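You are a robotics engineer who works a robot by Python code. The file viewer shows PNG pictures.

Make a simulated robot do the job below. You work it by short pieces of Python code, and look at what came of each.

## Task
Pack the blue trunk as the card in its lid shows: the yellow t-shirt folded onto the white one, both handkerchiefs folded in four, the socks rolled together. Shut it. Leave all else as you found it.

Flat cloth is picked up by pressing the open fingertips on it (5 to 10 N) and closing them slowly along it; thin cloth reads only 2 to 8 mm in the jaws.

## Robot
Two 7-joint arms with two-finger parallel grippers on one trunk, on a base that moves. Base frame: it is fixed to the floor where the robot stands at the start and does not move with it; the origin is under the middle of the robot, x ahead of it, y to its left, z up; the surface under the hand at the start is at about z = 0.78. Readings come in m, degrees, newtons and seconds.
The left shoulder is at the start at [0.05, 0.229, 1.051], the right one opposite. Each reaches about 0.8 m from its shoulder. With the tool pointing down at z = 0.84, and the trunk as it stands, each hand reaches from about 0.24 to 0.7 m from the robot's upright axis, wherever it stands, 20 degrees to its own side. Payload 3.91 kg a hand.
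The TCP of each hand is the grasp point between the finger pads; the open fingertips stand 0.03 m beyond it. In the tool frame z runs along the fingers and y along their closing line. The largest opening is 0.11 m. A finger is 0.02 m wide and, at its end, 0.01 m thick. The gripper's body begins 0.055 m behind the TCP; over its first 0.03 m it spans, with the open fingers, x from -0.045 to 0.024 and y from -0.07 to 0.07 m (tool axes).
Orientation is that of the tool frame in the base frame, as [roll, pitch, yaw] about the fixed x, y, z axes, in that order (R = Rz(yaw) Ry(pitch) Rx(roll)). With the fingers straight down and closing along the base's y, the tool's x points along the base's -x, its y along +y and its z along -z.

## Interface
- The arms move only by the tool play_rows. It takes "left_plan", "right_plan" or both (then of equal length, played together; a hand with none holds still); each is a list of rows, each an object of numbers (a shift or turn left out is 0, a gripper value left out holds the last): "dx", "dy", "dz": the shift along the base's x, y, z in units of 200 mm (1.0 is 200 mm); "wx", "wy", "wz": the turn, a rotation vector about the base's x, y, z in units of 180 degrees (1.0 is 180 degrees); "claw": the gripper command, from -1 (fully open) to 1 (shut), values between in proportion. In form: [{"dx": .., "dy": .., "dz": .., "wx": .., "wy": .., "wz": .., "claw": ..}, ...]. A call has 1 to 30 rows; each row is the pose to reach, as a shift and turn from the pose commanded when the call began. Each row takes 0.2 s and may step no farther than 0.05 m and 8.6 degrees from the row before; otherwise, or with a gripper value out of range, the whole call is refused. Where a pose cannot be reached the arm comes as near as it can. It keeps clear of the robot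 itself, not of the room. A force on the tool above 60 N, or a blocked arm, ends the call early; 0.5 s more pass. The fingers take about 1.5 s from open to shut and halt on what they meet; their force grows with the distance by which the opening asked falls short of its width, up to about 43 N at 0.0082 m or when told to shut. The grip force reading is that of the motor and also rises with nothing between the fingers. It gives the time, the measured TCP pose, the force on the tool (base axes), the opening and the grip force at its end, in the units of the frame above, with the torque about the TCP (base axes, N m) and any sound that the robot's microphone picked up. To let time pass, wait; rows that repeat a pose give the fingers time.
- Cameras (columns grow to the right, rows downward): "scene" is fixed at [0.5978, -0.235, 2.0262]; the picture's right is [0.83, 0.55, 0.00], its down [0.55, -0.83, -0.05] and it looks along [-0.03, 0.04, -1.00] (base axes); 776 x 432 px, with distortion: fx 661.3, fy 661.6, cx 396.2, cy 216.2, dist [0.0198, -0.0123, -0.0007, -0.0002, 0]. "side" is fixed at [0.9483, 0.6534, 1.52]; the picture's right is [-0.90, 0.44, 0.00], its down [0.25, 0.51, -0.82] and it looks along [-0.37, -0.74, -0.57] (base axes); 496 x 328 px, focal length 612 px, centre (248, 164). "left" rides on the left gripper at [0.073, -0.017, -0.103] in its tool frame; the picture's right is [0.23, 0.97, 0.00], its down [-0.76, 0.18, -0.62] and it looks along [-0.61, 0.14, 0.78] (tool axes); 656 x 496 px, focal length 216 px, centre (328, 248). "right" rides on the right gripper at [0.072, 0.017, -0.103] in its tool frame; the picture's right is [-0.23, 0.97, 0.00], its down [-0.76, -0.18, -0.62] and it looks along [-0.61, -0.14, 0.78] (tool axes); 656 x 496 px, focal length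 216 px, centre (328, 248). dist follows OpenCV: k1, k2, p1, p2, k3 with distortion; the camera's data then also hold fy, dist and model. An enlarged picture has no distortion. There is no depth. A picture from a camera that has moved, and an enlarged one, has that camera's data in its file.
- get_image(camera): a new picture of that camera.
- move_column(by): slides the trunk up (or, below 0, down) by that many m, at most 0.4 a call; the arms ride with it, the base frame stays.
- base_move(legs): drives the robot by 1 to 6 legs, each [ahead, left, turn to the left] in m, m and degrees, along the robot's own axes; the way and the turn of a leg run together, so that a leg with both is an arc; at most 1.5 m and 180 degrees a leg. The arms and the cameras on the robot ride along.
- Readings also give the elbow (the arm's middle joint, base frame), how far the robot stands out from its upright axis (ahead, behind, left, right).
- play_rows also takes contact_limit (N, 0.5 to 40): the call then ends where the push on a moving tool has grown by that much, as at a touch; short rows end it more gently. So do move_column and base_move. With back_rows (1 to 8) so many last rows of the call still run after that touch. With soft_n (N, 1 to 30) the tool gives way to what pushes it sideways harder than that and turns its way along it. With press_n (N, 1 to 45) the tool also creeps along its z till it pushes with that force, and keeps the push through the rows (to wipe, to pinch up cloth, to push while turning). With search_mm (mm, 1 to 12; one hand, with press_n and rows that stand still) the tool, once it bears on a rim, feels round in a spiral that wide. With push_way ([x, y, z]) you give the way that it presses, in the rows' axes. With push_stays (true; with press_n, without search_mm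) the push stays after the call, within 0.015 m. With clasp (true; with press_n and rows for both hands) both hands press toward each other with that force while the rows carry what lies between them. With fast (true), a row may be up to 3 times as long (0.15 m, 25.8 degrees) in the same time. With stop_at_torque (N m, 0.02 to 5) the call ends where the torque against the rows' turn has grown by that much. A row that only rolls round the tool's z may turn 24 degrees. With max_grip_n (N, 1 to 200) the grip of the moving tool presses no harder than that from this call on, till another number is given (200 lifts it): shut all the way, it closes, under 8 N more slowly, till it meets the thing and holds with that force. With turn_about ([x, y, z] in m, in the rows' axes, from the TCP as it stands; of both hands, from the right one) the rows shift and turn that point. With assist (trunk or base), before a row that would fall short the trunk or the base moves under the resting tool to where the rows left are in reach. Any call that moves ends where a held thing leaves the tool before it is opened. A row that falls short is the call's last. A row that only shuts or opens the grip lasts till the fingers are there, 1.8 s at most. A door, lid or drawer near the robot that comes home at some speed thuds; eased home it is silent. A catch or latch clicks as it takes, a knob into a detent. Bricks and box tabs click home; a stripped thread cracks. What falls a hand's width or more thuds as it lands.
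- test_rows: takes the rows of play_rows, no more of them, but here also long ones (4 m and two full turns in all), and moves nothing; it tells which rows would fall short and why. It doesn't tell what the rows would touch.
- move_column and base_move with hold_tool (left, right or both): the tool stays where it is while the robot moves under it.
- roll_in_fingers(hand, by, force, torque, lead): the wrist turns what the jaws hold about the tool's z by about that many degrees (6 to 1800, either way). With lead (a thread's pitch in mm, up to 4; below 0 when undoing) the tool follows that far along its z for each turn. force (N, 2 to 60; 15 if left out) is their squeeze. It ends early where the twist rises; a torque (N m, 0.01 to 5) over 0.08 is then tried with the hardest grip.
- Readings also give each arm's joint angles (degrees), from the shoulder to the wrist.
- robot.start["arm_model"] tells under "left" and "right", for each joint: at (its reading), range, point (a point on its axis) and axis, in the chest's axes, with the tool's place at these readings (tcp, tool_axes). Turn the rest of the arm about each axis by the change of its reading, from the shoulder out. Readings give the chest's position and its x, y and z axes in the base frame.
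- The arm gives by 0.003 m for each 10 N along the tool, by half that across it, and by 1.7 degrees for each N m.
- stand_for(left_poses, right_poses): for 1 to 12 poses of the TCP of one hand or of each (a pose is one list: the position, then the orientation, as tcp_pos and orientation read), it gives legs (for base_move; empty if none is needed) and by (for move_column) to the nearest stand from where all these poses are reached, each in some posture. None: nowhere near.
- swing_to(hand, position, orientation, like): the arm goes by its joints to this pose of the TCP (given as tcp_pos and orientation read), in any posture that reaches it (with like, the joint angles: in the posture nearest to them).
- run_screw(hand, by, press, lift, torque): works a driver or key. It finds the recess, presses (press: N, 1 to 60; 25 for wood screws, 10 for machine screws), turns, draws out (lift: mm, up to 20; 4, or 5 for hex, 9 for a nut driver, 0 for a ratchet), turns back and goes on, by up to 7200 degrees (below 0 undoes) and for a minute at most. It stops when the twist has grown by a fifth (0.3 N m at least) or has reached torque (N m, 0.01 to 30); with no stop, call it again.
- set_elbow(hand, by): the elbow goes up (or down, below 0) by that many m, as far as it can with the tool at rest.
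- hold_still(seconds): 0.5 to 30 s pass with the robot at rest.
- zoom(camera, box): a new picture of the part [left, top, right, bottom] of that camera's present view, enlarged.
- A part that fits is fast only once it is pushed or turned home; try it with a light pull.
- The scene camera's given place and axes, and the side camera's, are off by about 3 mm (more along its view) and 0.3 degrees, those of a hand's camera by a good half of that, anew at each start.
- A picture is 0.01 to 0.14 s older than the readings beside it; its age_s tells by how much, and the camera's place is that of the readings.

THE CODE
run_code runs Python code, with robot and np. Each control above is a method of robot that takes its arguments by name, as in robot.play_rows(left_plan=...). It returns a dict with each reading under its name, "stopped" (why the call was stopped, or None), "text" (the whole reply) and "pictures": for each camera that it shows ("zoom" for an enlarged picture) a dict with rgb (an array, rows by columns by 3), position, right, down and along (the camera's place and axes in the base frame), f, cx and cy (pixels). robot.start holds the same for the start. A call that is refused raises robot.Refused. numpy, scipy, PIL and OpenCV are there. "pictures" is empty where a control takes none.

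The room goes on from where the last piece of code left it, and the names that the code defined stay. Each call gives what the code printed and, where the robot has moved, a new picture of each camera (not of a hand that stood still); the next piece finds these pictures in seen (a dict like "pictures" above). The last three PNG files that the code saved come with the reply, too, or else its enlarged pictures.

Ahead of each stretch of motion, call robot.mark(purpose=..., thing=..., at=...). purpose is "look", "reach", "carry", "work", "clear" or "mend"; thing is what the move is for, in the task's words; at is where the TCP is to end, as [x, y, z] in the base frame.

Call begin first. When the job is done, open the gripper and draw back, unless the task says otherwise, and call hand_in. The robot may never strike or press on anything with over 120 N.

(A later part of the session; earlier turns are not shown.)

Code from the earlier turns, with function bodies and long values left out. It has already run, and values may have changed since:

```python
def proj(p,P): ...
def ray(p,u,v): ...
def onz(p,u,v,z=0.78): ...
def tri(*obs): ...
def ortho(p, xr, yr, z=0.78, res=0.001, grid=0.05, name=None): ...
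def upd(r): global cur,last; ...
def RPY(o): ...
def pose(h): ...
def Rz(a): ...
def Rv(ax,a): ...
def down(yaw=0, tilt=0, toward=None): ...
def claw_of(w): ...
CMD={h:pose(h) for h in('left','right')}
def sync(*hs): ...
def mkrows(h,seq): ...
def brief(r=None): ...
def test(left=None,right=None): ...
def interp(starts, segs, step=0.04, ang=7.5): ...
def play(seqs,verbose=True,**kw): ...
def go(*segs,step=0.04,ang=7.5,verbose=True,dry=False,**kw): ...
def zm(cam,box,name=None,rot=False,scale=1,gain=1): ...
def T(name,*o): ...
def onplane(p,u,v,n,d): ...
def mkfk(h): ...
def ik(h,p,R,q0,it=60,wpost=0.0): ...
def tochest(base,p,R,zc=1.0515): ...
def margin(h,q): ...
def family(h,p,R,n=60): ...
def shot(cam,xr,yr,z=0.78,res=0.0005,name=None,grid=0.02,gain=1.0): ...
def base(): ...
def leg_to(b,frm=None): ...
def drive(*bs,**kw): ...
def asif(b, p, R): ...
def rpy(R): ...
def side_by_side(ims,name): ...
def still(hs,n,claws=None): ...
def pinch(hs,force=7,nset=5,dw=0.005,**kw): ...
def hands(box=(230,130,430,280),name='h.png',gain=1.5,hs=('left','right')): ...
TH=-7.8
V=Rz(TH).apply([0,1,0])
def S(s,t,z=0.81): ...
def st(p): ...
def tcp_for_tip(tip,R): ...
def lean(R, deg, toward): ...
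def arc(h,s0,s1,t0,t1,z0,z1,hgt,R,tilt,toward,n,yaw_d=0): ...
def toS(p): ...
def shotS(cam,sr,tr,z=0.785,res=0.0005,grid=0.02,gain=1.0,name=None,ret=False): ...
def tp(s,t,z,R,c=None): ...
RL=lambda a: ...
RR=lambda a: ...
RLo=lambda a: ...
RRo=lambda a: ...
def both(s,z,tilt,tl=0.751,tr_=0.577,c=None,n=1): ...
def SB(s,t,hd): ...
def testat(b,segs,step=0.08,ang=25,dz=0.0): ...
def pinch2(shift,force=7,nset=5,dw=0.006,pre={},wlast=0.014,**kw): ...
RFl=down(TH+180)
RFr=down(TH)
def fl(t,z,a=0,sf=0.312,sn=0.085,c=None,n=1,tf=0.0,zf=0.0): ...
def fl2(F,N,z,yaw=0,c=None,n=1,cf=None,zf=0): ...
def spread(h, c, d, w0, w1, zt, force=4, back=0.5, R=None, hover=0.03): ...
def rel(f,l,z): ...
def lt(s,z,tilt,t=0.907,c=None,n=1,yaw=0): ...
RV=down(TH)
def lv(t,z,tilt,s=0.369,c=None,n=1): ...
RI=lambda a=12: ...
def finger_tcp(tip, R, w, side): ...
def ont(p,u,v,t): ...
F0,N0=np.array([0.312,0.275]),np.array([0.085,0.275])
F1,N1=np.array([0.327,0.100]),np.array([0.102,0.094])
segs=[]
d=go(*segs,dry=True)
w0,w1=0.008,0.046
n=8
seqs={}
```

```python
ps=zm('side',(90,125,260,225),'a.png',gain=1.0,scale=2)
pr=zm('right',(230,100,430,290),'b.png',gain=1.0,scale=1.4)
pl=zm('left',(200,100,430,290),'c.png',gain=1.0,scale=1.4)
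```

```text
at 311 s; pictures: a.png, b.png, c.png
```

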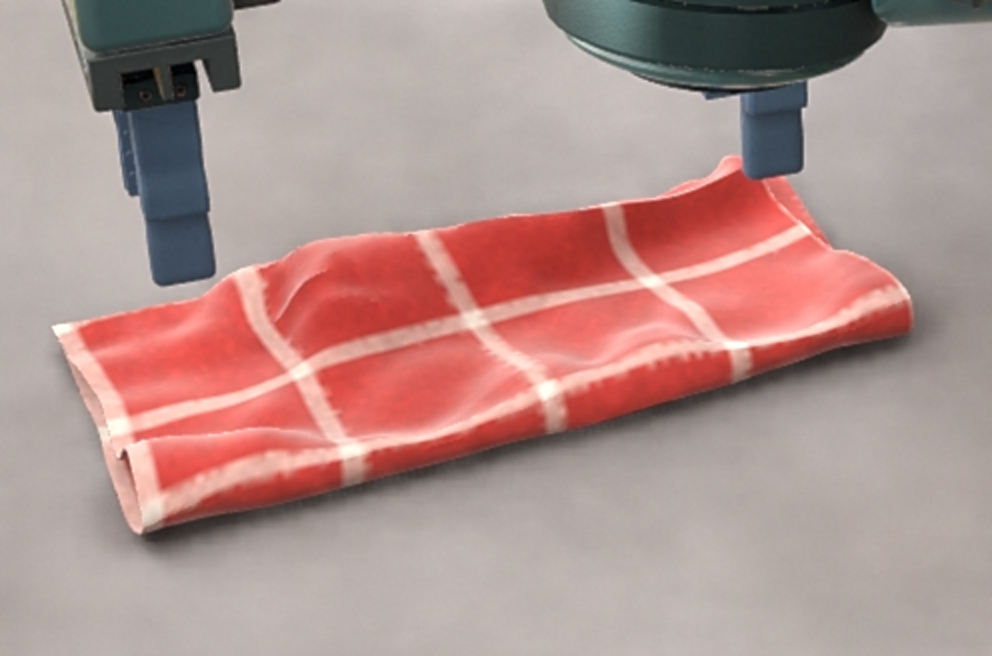

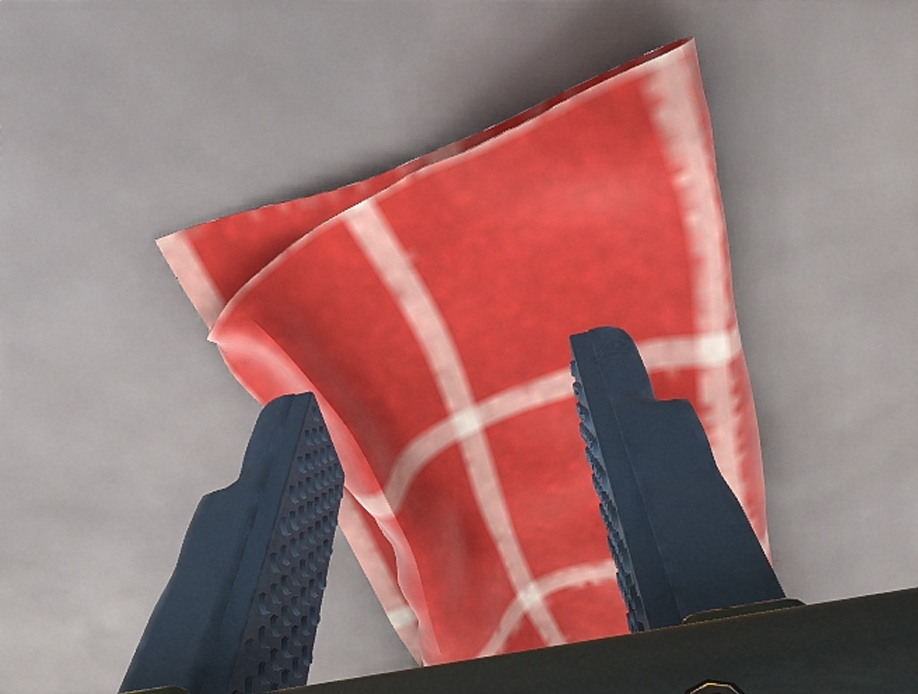

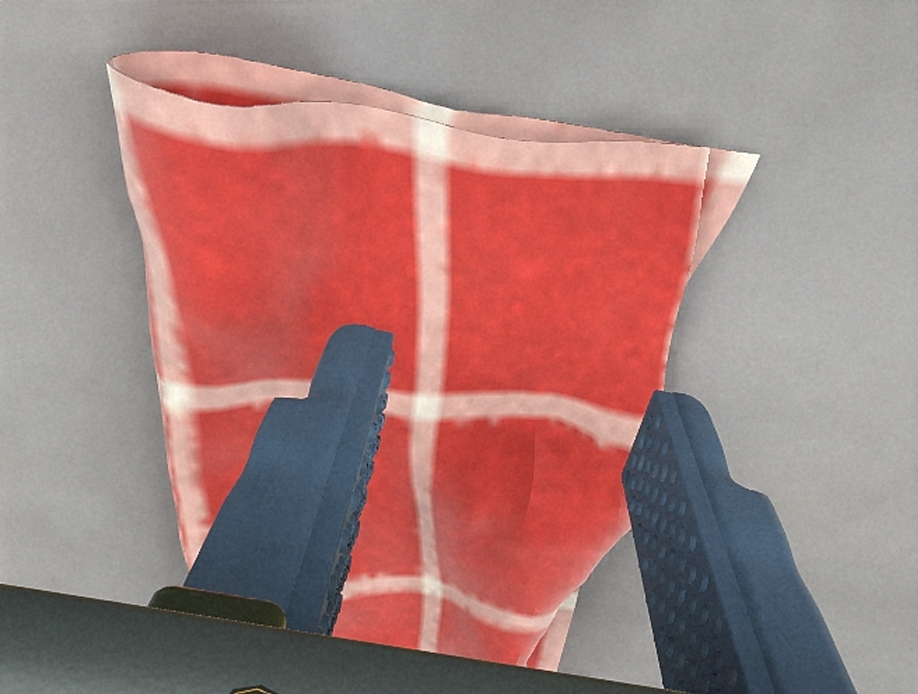

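```python
RMr=down(TH+90+5.9)
segs=[{'left':tp(0.24,0.113,0.86,down(TH+130),claw_of(0.056)),'right':(rel(0.30,-0.24,0.95),down(base()[2]+18),claw_of(0.04))},
      {'left':tp(0.210,0.113,0.812,RMr),'right':(rel(0.30,-0.36,0.98),down(base()[2]+20))}]
d=go(*segs,dry=True);print(d)
if 'every row' in d[1]:
    robot.mark(purpose='reach',thing='red handkerchief, middle',at=[float(x) for x in S(0.21,0.113,0.81)])
    go(*segs)
    shotS('left',(0.04,0.38),(0.0,0.22),z=0.781,res=0.0004,grid=0.02,gain=1.0,name='a.png')
    shotS('scene',(0.02,0.38),(-0.02,0.26),z=0.782,res=0.0005,grid=0.02,gain=1.2,name='c.png')
```

```text
(12, 'every row is in reach')
t 314.0 stopped None base [0.2155, -0.1947, -21.8] chest [0.2127, -0.1931, 1.0535]
  left [0.6294, -0.3287, 0.8397] [179.8, 0.0, -92.0] F [0.3, -0.4, -0.1] w 0.0546 g 0.0 q [95.1, 19.3, -100.5, 96.3, -85.9, 80.8, 6.2] el [0.6519, -0.033, 1.0771]
  right [0.3606, -0.6404, 0.978] [-180.0, 0.0, 178.1] F [-0.2, -0.9, -0.2] w 0.0398 g 0.1 q [120.0, 87.0, -95.9, 127.1, 106.3, -108.1, 22.6] el [0.088, -0.7231, 1.0699]
at 314 s; pictures: scene, right, left, side, a.png, c.png
```

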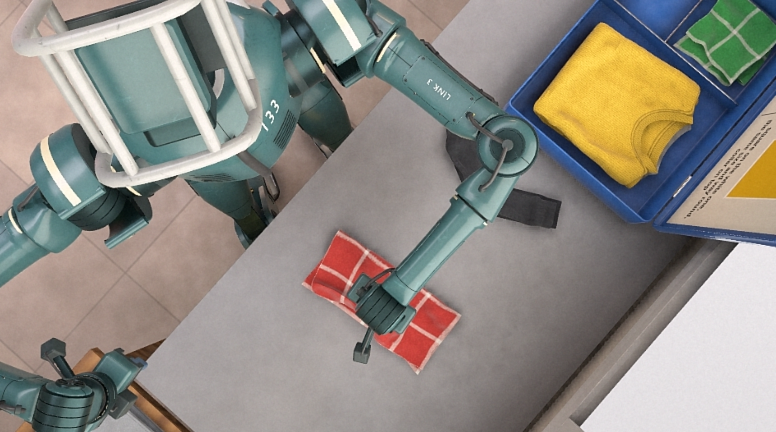

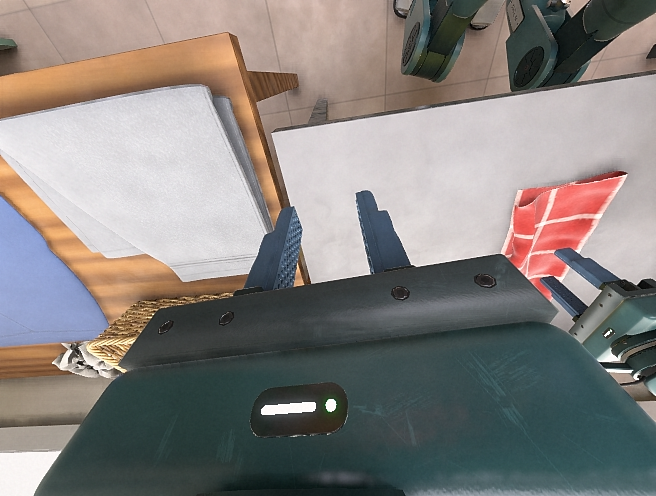

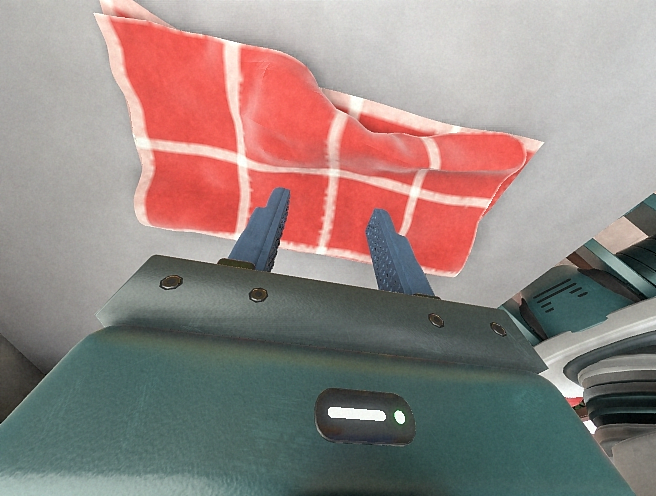

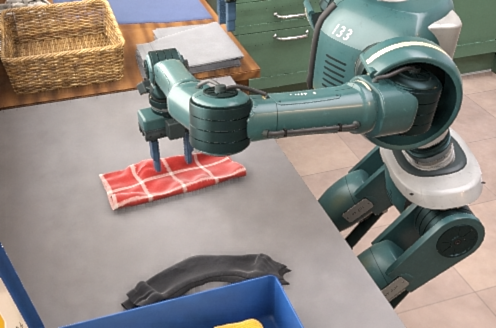

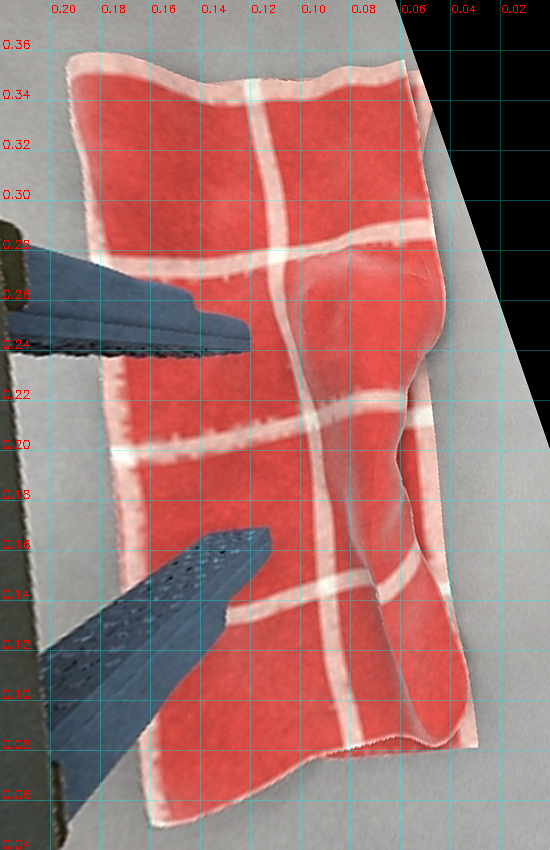

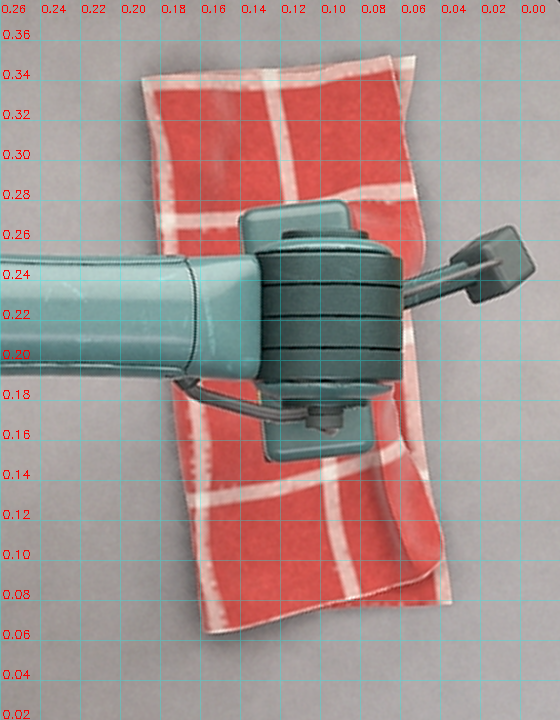

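```python
RMr=down(TH+97)
go({'left':tp(0.2115,0.111,0.784,RMr,claw_of(0.06)),'n':3},verbose=False)
robot.mark(purpose='work',thing='red handkerchief, second fold',at=[float(x) for x in S(0.2115,0.111,0.808)])
r=pinch2({'left':[0,0,0]},force=8)
shotS('left',(0.04,0.38),(0.0,0.22),z=0.781,res=0.0004,grid=0.02,gain=1.0,name='a.png')
shotS('scene',(0.02,0.38),(-0.02,0.26),z=0.782,res=0.0005,grid=0.02,gain=1.2,name='c.png')
```

```text
t 320.7 stopped None base [0.2155, -0.1947, -21.8] chest [0.2123, -0.193, 1.0535]
  left [0.6302, -0.3314, 0.8076] [-179.9, 0.2, -90.8] F [0.9, -0.4, 8.3] w 0.0025 g 42.8 q [91.9, 18.2, -102.4, 94.8, -89.1, 78.3, 7.4] el [0.6529, -0.039, 1.0591]
  right [0.3605, -0.64, 0.978] [-179.8, 0.0, 178.1] F [-0.2, -0.8, 0.1] w 0.0398 g 0.2 q [120.0, 86.9, -96.0, 127.2, 106.2, -108.0, 22.8] el [0.0889, -0.7231, 1.07]
at 321 s; pictures: scene, left, side, a.png, c.png
```

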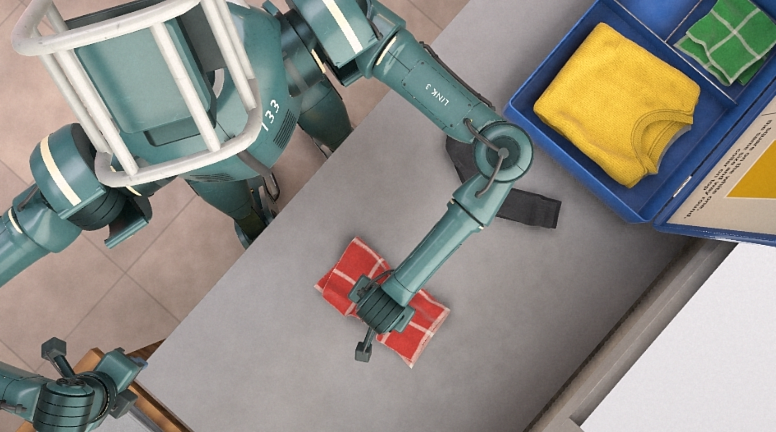

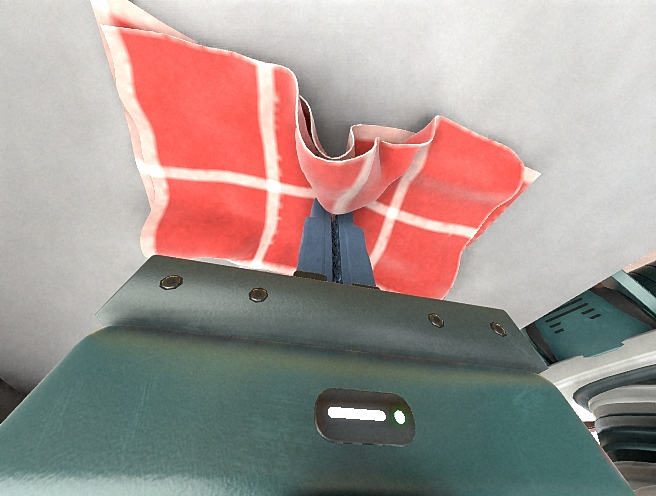

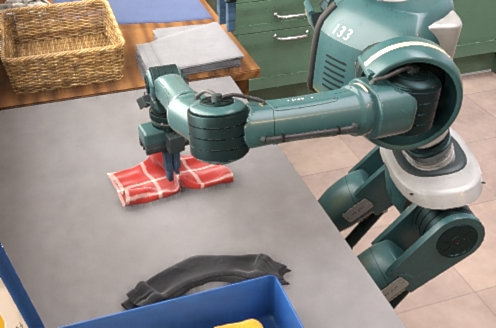

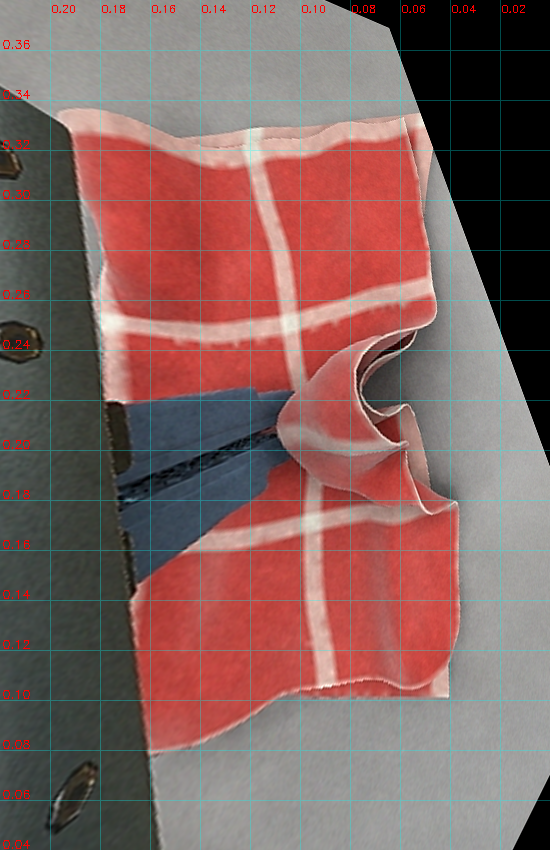

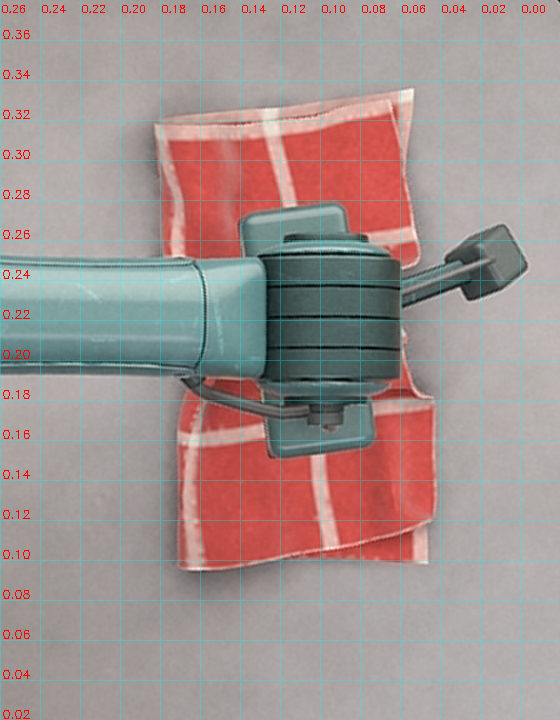

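```python
B=SB(-0.205,0.73,TH)
q=lv(0.715,1.02,5)['left'];l=asif(B,q[0],q[1])
segs=[{'left':tp(0.2115,0.111,0.80,RMr,1.0),'n':2},{'left':tp(0.215,0.110,0.93,RMr),'n':5},{'left':(l[0],l[1],1.0)}]
d=go(*segs,dry=True);print(d,st(l[0]))
if 'every row' in d[1]:
    robot.mark(purpose='carry',thing='red handkerchief',at=[float(x) for x in S(0.369,0.946,0.84)])
    go(*segs)
    zm('side',(30,0,230,150),'a.png',scale=2)
    zm('left',(220,100,440,290),'b.png',scale=1.3)
```

```text
(22, 'every row is in reach') [0.3361 0.0396]
t 325.6 stopped None base [0.2155, -0.1947, -21.8] chest [0.2127, -0.1931, 1.0535]
  left [0.7439, -0.4186, 1.0481] [-175.2, 0.0, 158.2] F [0.2, -0.3, 0.2] w 0.0022 g 42.6 q [107.4, -8.2, -82.7, 28.1, -81.9, 104.4, -140.8] el [0.5889, -0.166, 1.1469]
  right [0.3608, -0.64, 0.9779] [-179.8, -0.1, 178.1] F [0.0, -0.6, 0.4] w 0.0398 g 0.2 q [120.0, 86.9, -96.0, 127.2, 106.2, -108.0, 22.8] el [0.0889, -0.7231, 1.07]
at 326 s; pictures: scene, left, side, a.png, b.png
```

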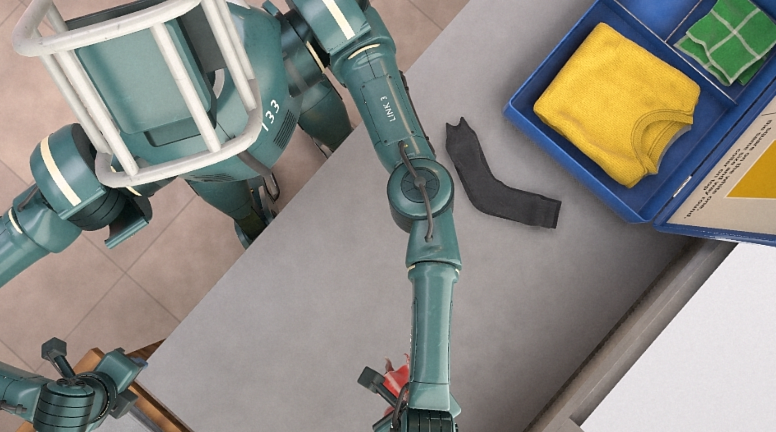

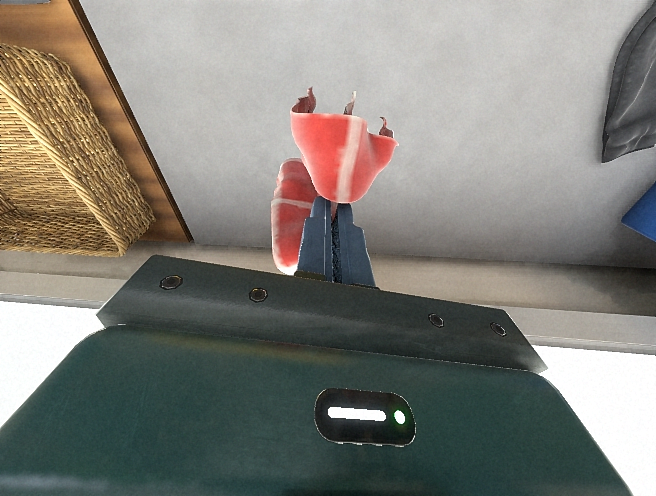

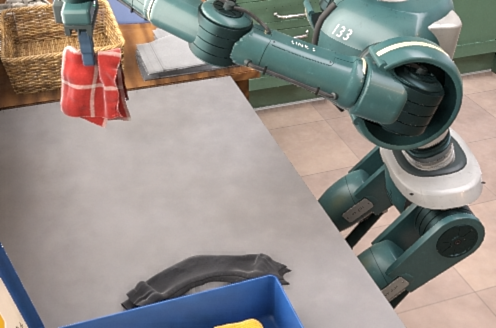

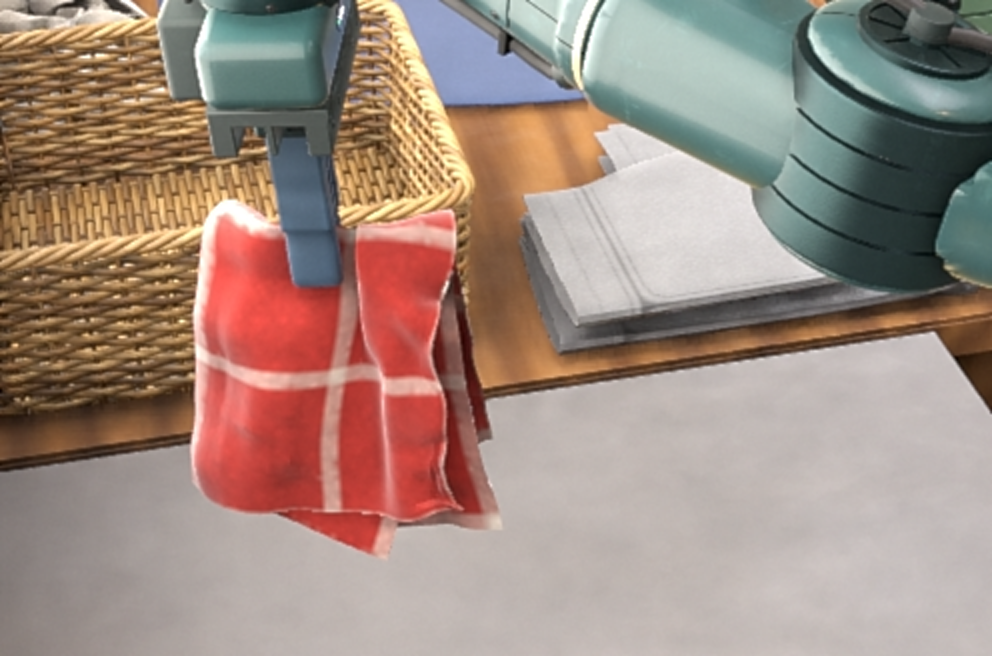

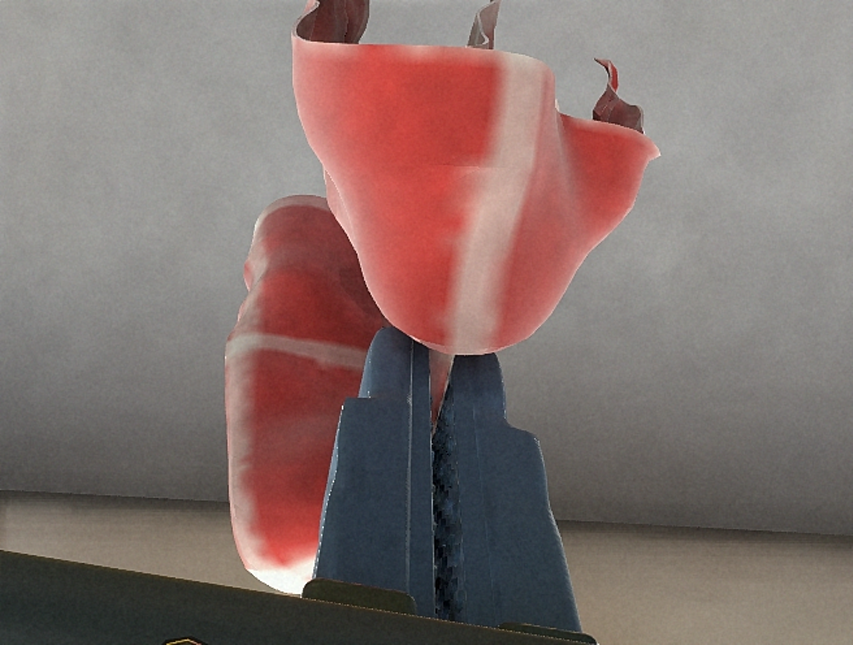

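```python
drive(B)
print(st(pose('left')[0]))
segs=[lv(0.735,0.965,10,c=1.0),lv(0.77,0.925,15),lv(0.82,0.895,20),lv(0.87,0.868,18),lv(0.915,0.837,11),lv(0.946,0.812,5)]
print(go(*segs,dry=True))
shotS('scene',(0.15,0.5),(0.55,1.03),z=0.79,res=0.0006,grid=0.02,gain=1.3,name='b.png')
```

```text
t 331.6 stopped None base [0.2966, 0.3351, -7.8] chest [0.2973, 0.3353, 1.0534]
  left [0.867, 0.2445, 1.0481] [-175.2, -0.1, 172.2] F [-0.1, -0.5, 0.1] w 0.0022 g 42.7 q [107.4, -8.2, -82.7, 28.0, -81.9, 104.4, -140.7] el [0.6559, 0.4519, 1.1471]
  right [0.5483, -0.063, 0.9776] [-179.8, -0.1, -168.0] F [-0.1, -0.7, 0.3] w 0.0398 g 0.0 q [120.0, 87.0, -96.0, 127.2, 106.2, -108.0, 22.7] el [0.305, -0.208, 1.0701]
[0.368 0.714]
(11, 'every row is in reach')
at 332 s; pictures: scene, right, left, side, b.png
```

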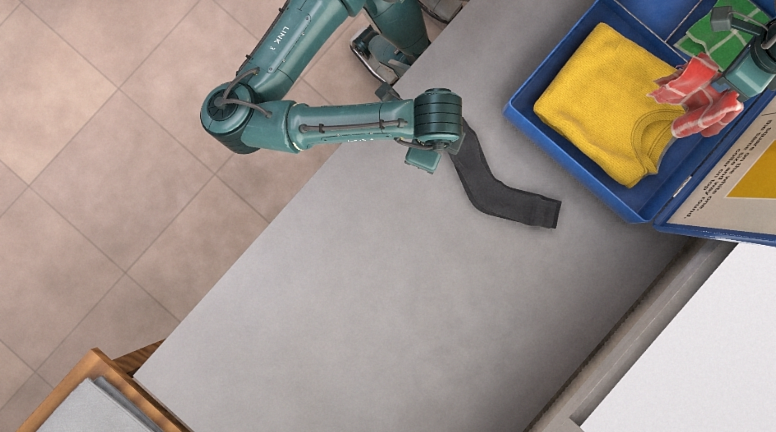

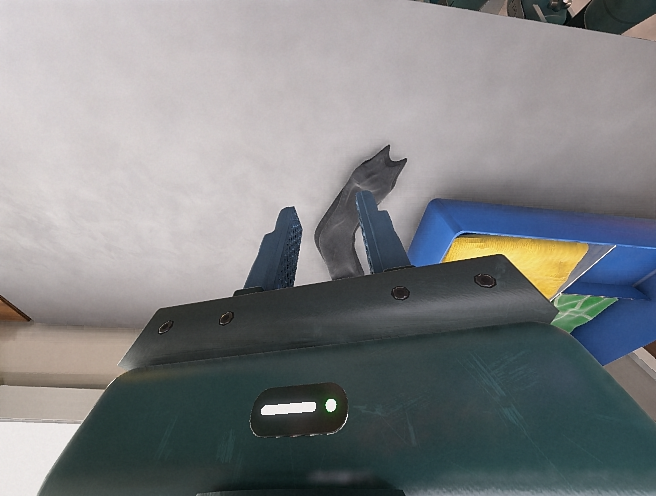

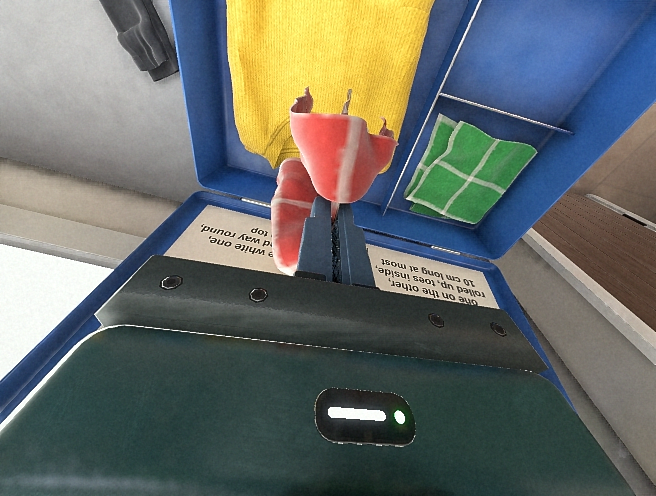

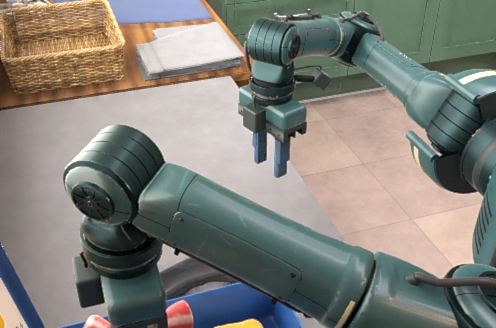

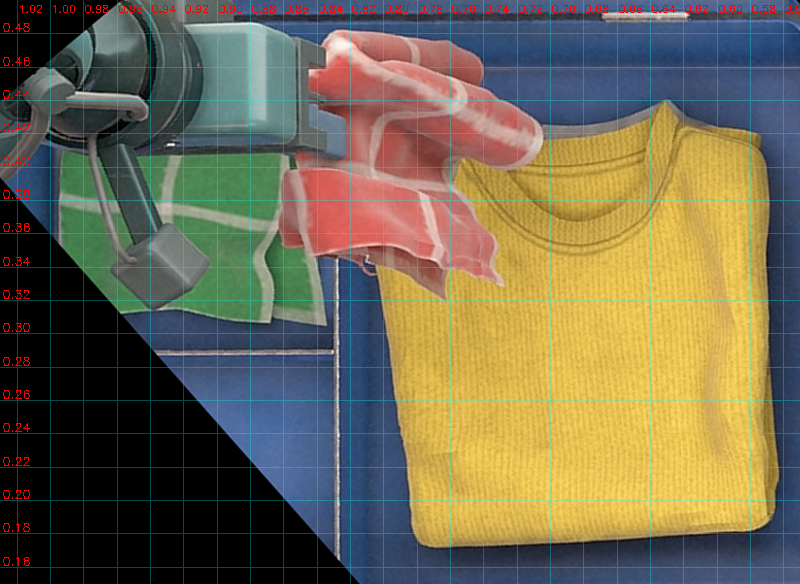

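```python
go(*segs,step=0.025)
shotS('scene',(0.25,0.5),(0.76,1.03),z=0.795,res=0.0004,grid=0.02,gain=1.3,name='b.png')
zm('left',(200,90,470,290),'a.png',scale=1.3,gain=1.2)
```

```text
t 336.5 stopped None base [0.2967, 0.3349, -7.8] chest [0.2975, 0.335, 1.0534]
  left [0.8994, 0.4766, 0.8411] [-175.2, 0.0, 172.1] F [0.4, -0.8, 0.4] w 0.0022 g 43.3 q [85.1, 34.6, -85.6, 68.3, -90.4, 87.3, -146.5] el [0.664, 0.6759, 1.032]
  right [0.5485, -0.0633, 0.9776] [-179.9, -0.1, -168.0] F [-0.1, -0.8, 0.3] w 0.0398 g 0.0 q [120.0, 87.0, -96.0, 127.2, 106.2, -108.0, 22.7] el [0.3051, -0.2091, 1.0698]
at 336 s; pictures: scene, left, side, b.png, a.png
```

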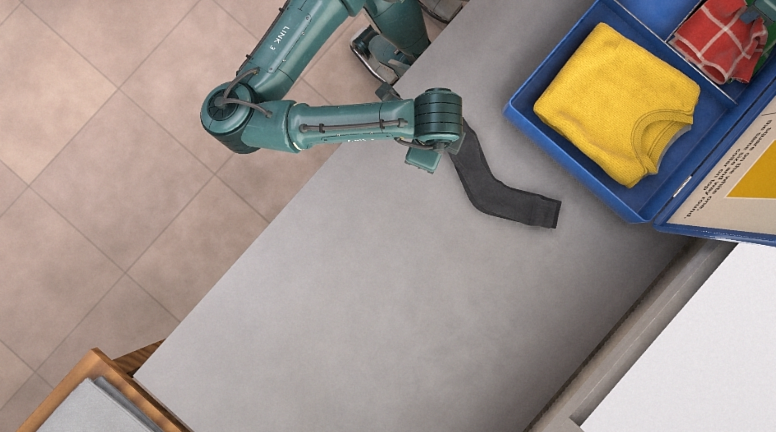

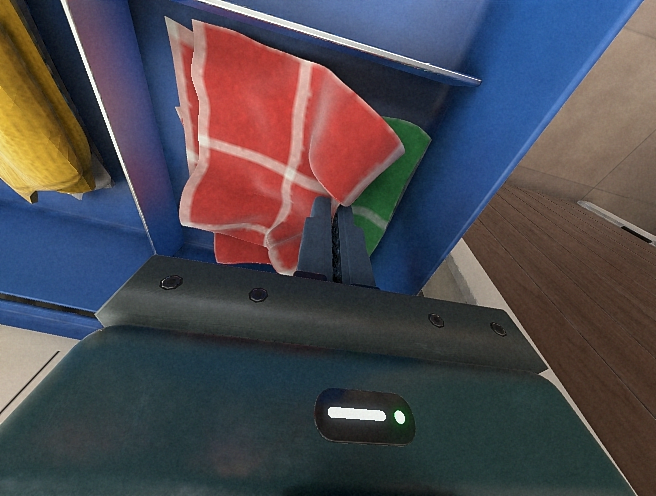

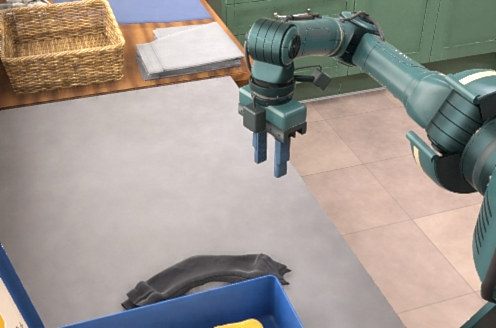

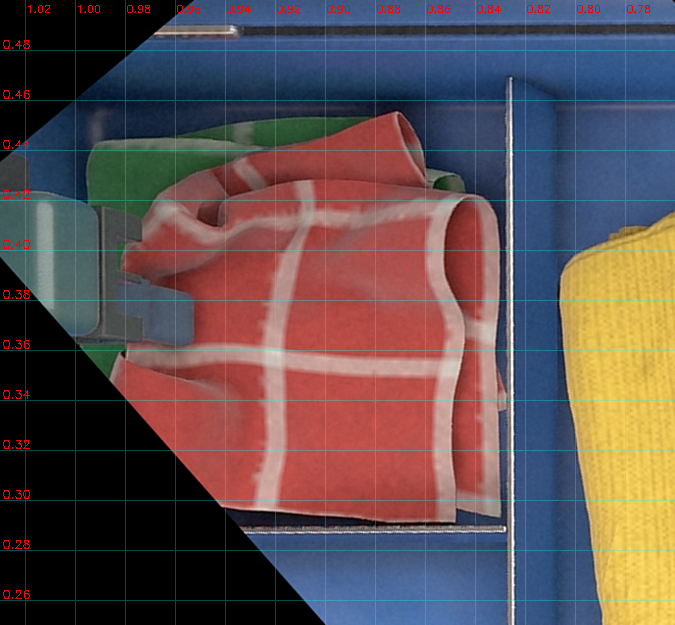

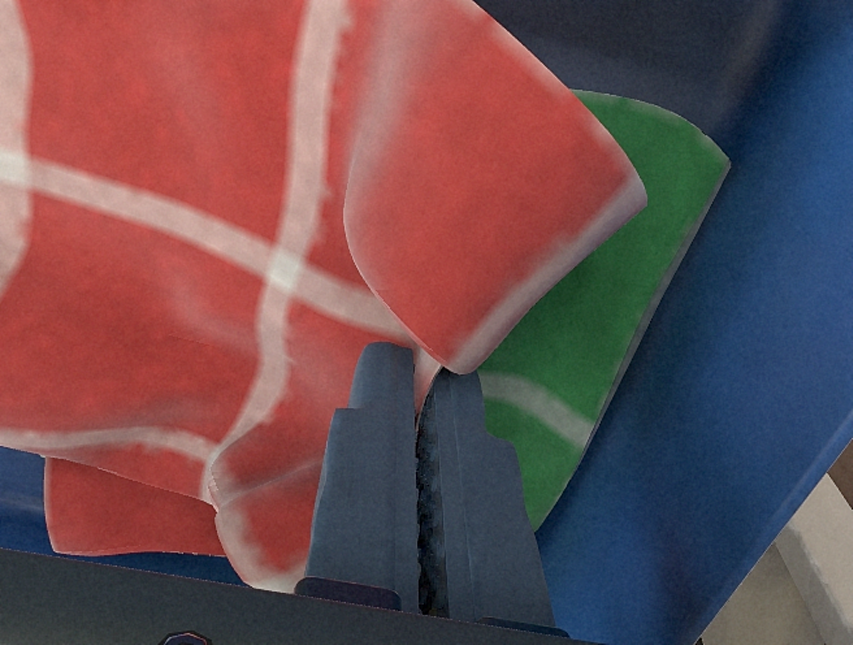

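```python
robot.mark(purpose='work',thing='red handkerchief, square it',at=[float(x) for x in S(0.402,0.948,0.845)])
Rj=lean(Rz(6)*RV,5,TH-90)
segs=[{'left':tp(0.402,0.949,0.815,Rj,1.0),'n':6}]
d=go(*segs,dry=True);print(d)
go(*segs,contact_limit=8)
shotS('scene',(0.25,0.5),(0.76,1.03),z=0.795,res=0.0004,grid=0.02,gain=1.3,name='b.png')
zm('left',(130,0,470,290),'a.png',scale=1.3,gain=1.2)
```

```text
(6, 'every row is in reach')
t 338.3 stopped None base [0.2967, 0.3349, -7.8] chest [0.2975, 0.335, 1.0534]
  left [0.9328, 0.4748, 0.8449] [-175.0, -0.5, 178.2] F [0.2, -0.2, 0.3] w 0.0022 g 42.8 q [85.9, 28.2, -85.3, 54.7, -90.1, 87.9, -147.6] el [0.676, 0.644, 1.0348]
  right [0.5485, -0.0633, 0.9776] [-179.9, -0.1, -168.0] F [-0.1, -0.7, 0.2] w 0.0398 g 0.1 q [120.0, 87.0, -96.0, 127.2, 106.2, -108.0, 22.7] el [0.3051, -0.2091, 1.0698]
at 338 s; pictures: scene, left, side, b.png, a.png
```

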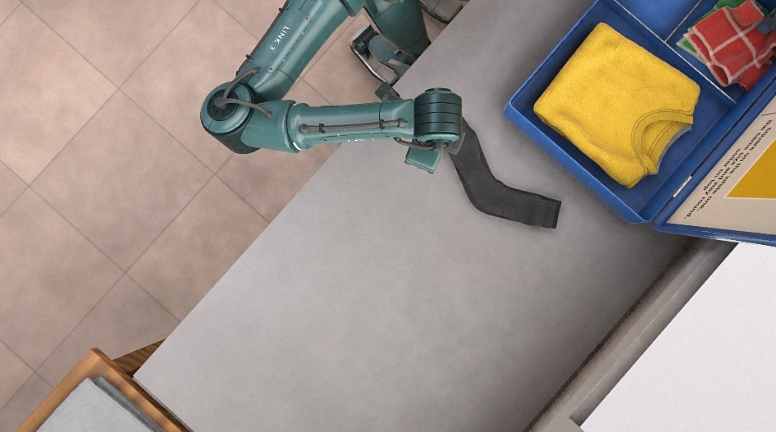

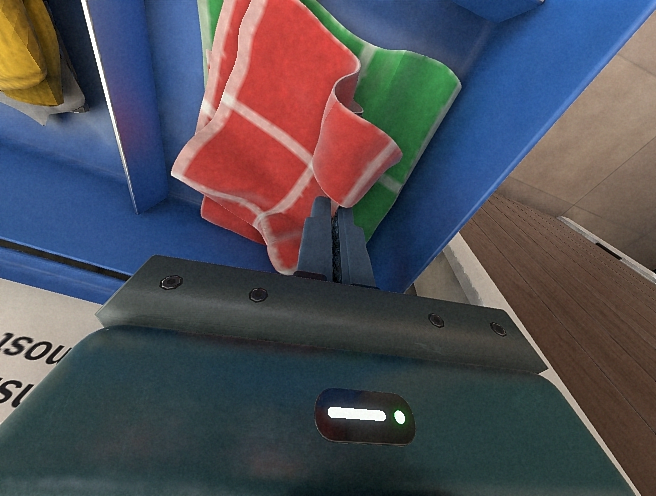

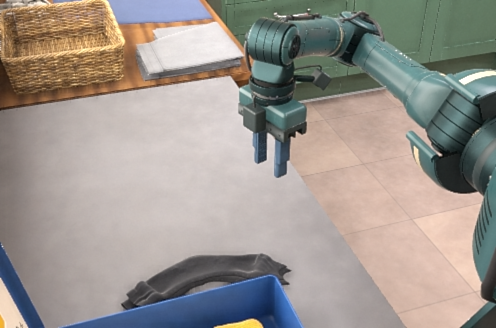

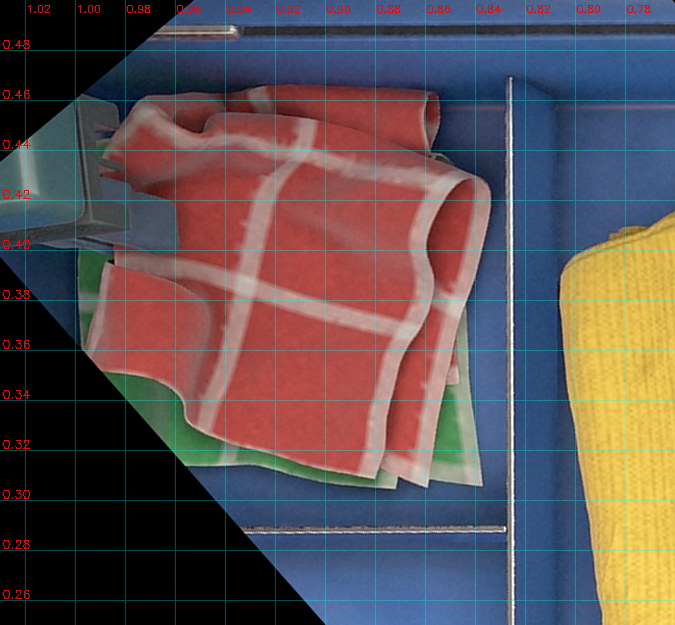

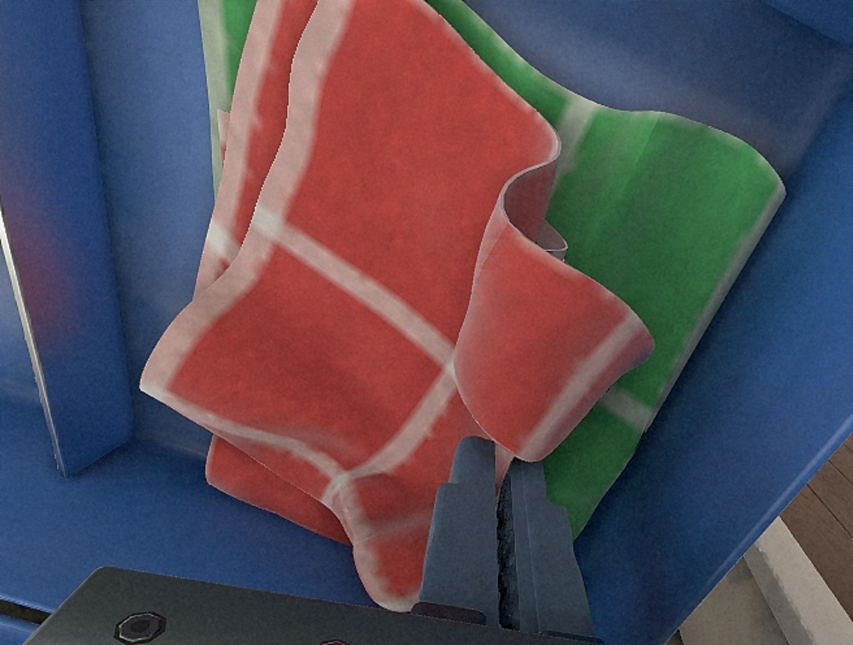

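```python
Rk=lean(RV,5,TH-90)
go({'left':tp(0.392,0.949,0.806,Rk,1.0),'n':3},verbose=False)
robot.mark(purpose='clear',thing='red handkerchief',at=[float(x) for x in S(0.375,0.90,0.90)])
go({'left':tp(0.392,0.953,0.808,Rk,claw_of(0.016)),'n':4},{'left':tp(0.392,0.965,0.825,Rk),'n':3},{'left':tp(0.390,0.968,0.85,Rk),'n':2},
   {'left':tp(0.372,0.90,0.875,RV,claw_of(0.012)),'n':3})
shotS('scene',(0.25,0.5),(0.76,1.03),z=0.798,res=0.0004,grid=0.02,gain=1.3,name='b.png')
shotS('left',(0.25,0.5),(0.76,1.03),z=0.798,res=0.0004,grid=0.02,gain=1.3,name='a.png')
```

```text
t 342.2 stopped None base [0.2967, 0.3349, -7.8] chest [0.2975, 0.3352, 1.0534]
  left [0.8962, 0.4282, 0.9047] [180.0, 0.1, 172.5] F [0.3, -0.5, 0.1] w 0.0129 g 0.0 q [92.0, 26.4, -85.4, 65.8, -90.7, 95.6, -140.2] el [0.6791, 0.634, 1.065]
  right [0.5485, -0.0631, 0.9776] [-179.8, -0.1, -168.0] F [0.1, -0.8, 0.2] w 0.0398 g 0.1 q [120.0, 87.0, -96.0, 127.2, 106.2, -108.0, 22.7] el [0.3051, -0.2091, 1.0698]
at 342 s; pictures: scene, left, side, b.png, a.png
```

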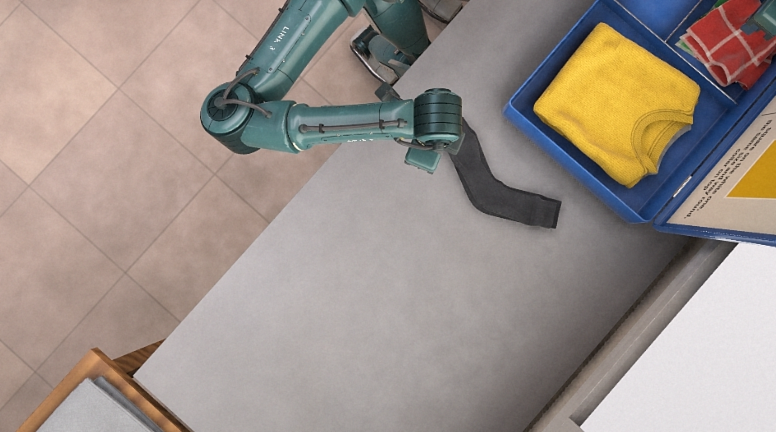

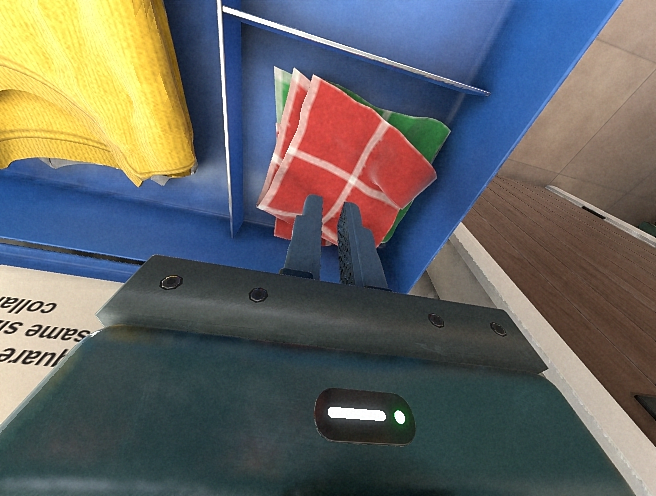

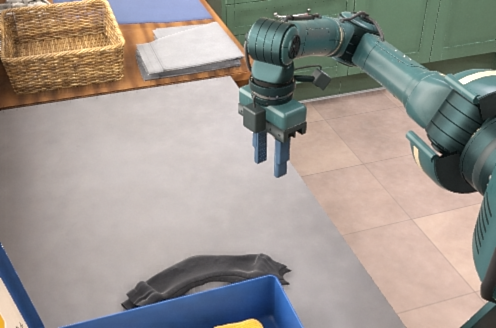

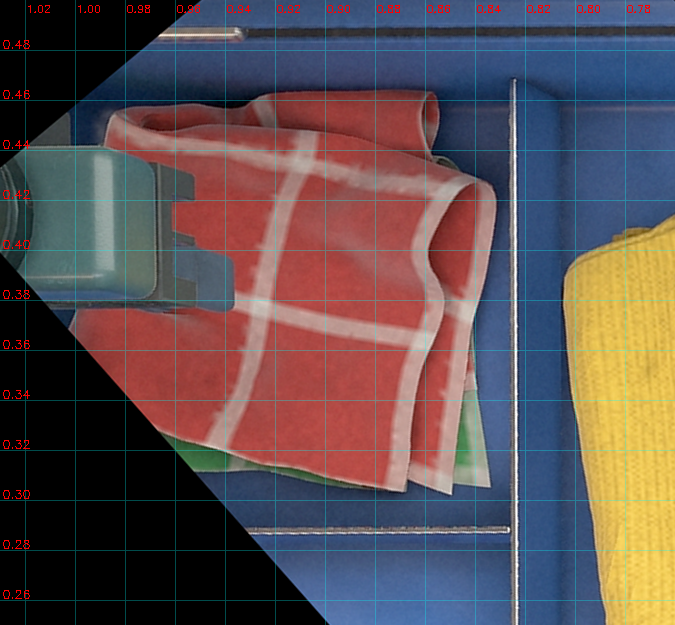

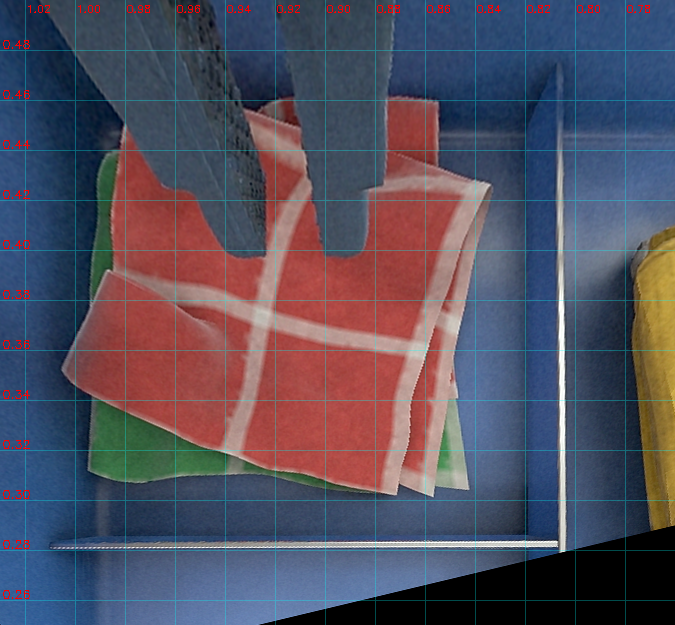

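```python
robot.mark(purpose='work',thing='red handkerchief, square the top half',at=[float(x) for x in S(0.402,0.882,0.817)])
Rq=lean(RV,4,TH)
go({'left':tp(0.360,0.884,0.80,Rq,claw_of(0.012))},{'left':tp(0.360,0.884,0.7865,Rq),'n':2},{'left':tp(0.402,0.884,0.7875,Rq),'n':7})
shotS('scene',(0.25,0.5),(0.76,1.03),z=0.79,res=0.0004,grid=0.02,gain=1.3,name='b.png')
shotS('left',(0.25,0.5),(0.76,1.03),z=0.787,res=0.0004,grid=0.02,gain=1.3,name='a.png')
```

```text
t 344.9 stopped None base [0.2967, 0.3349, -7.8] chest [0.2975, 0.335, 1.053]
  left [0.9222, 0.4083, 0.817] [-179.9, 3.8, 172.5] F [0.2, -0.4, 0.3] w 0.0123 g 0.1 q [85.0, 21.4, -89.8, 58.3, -95.3, 83.0, -142.4] el [0.6838, 0.6079, 1.0279]
  right [0.5485, -0.0633, 0.9776] [-179.9, -0.1, -168.0] F [0.0, -0.9, 0.3] w 0.0398 g 0.1 q [120.0, 86.9, -96.0, 127.2, 106.2, -108.1, 22.7] el [0.3051, -0.2091, 1.0698]
at 345 s; pictures: scene, left, side, b.png, a.png
```

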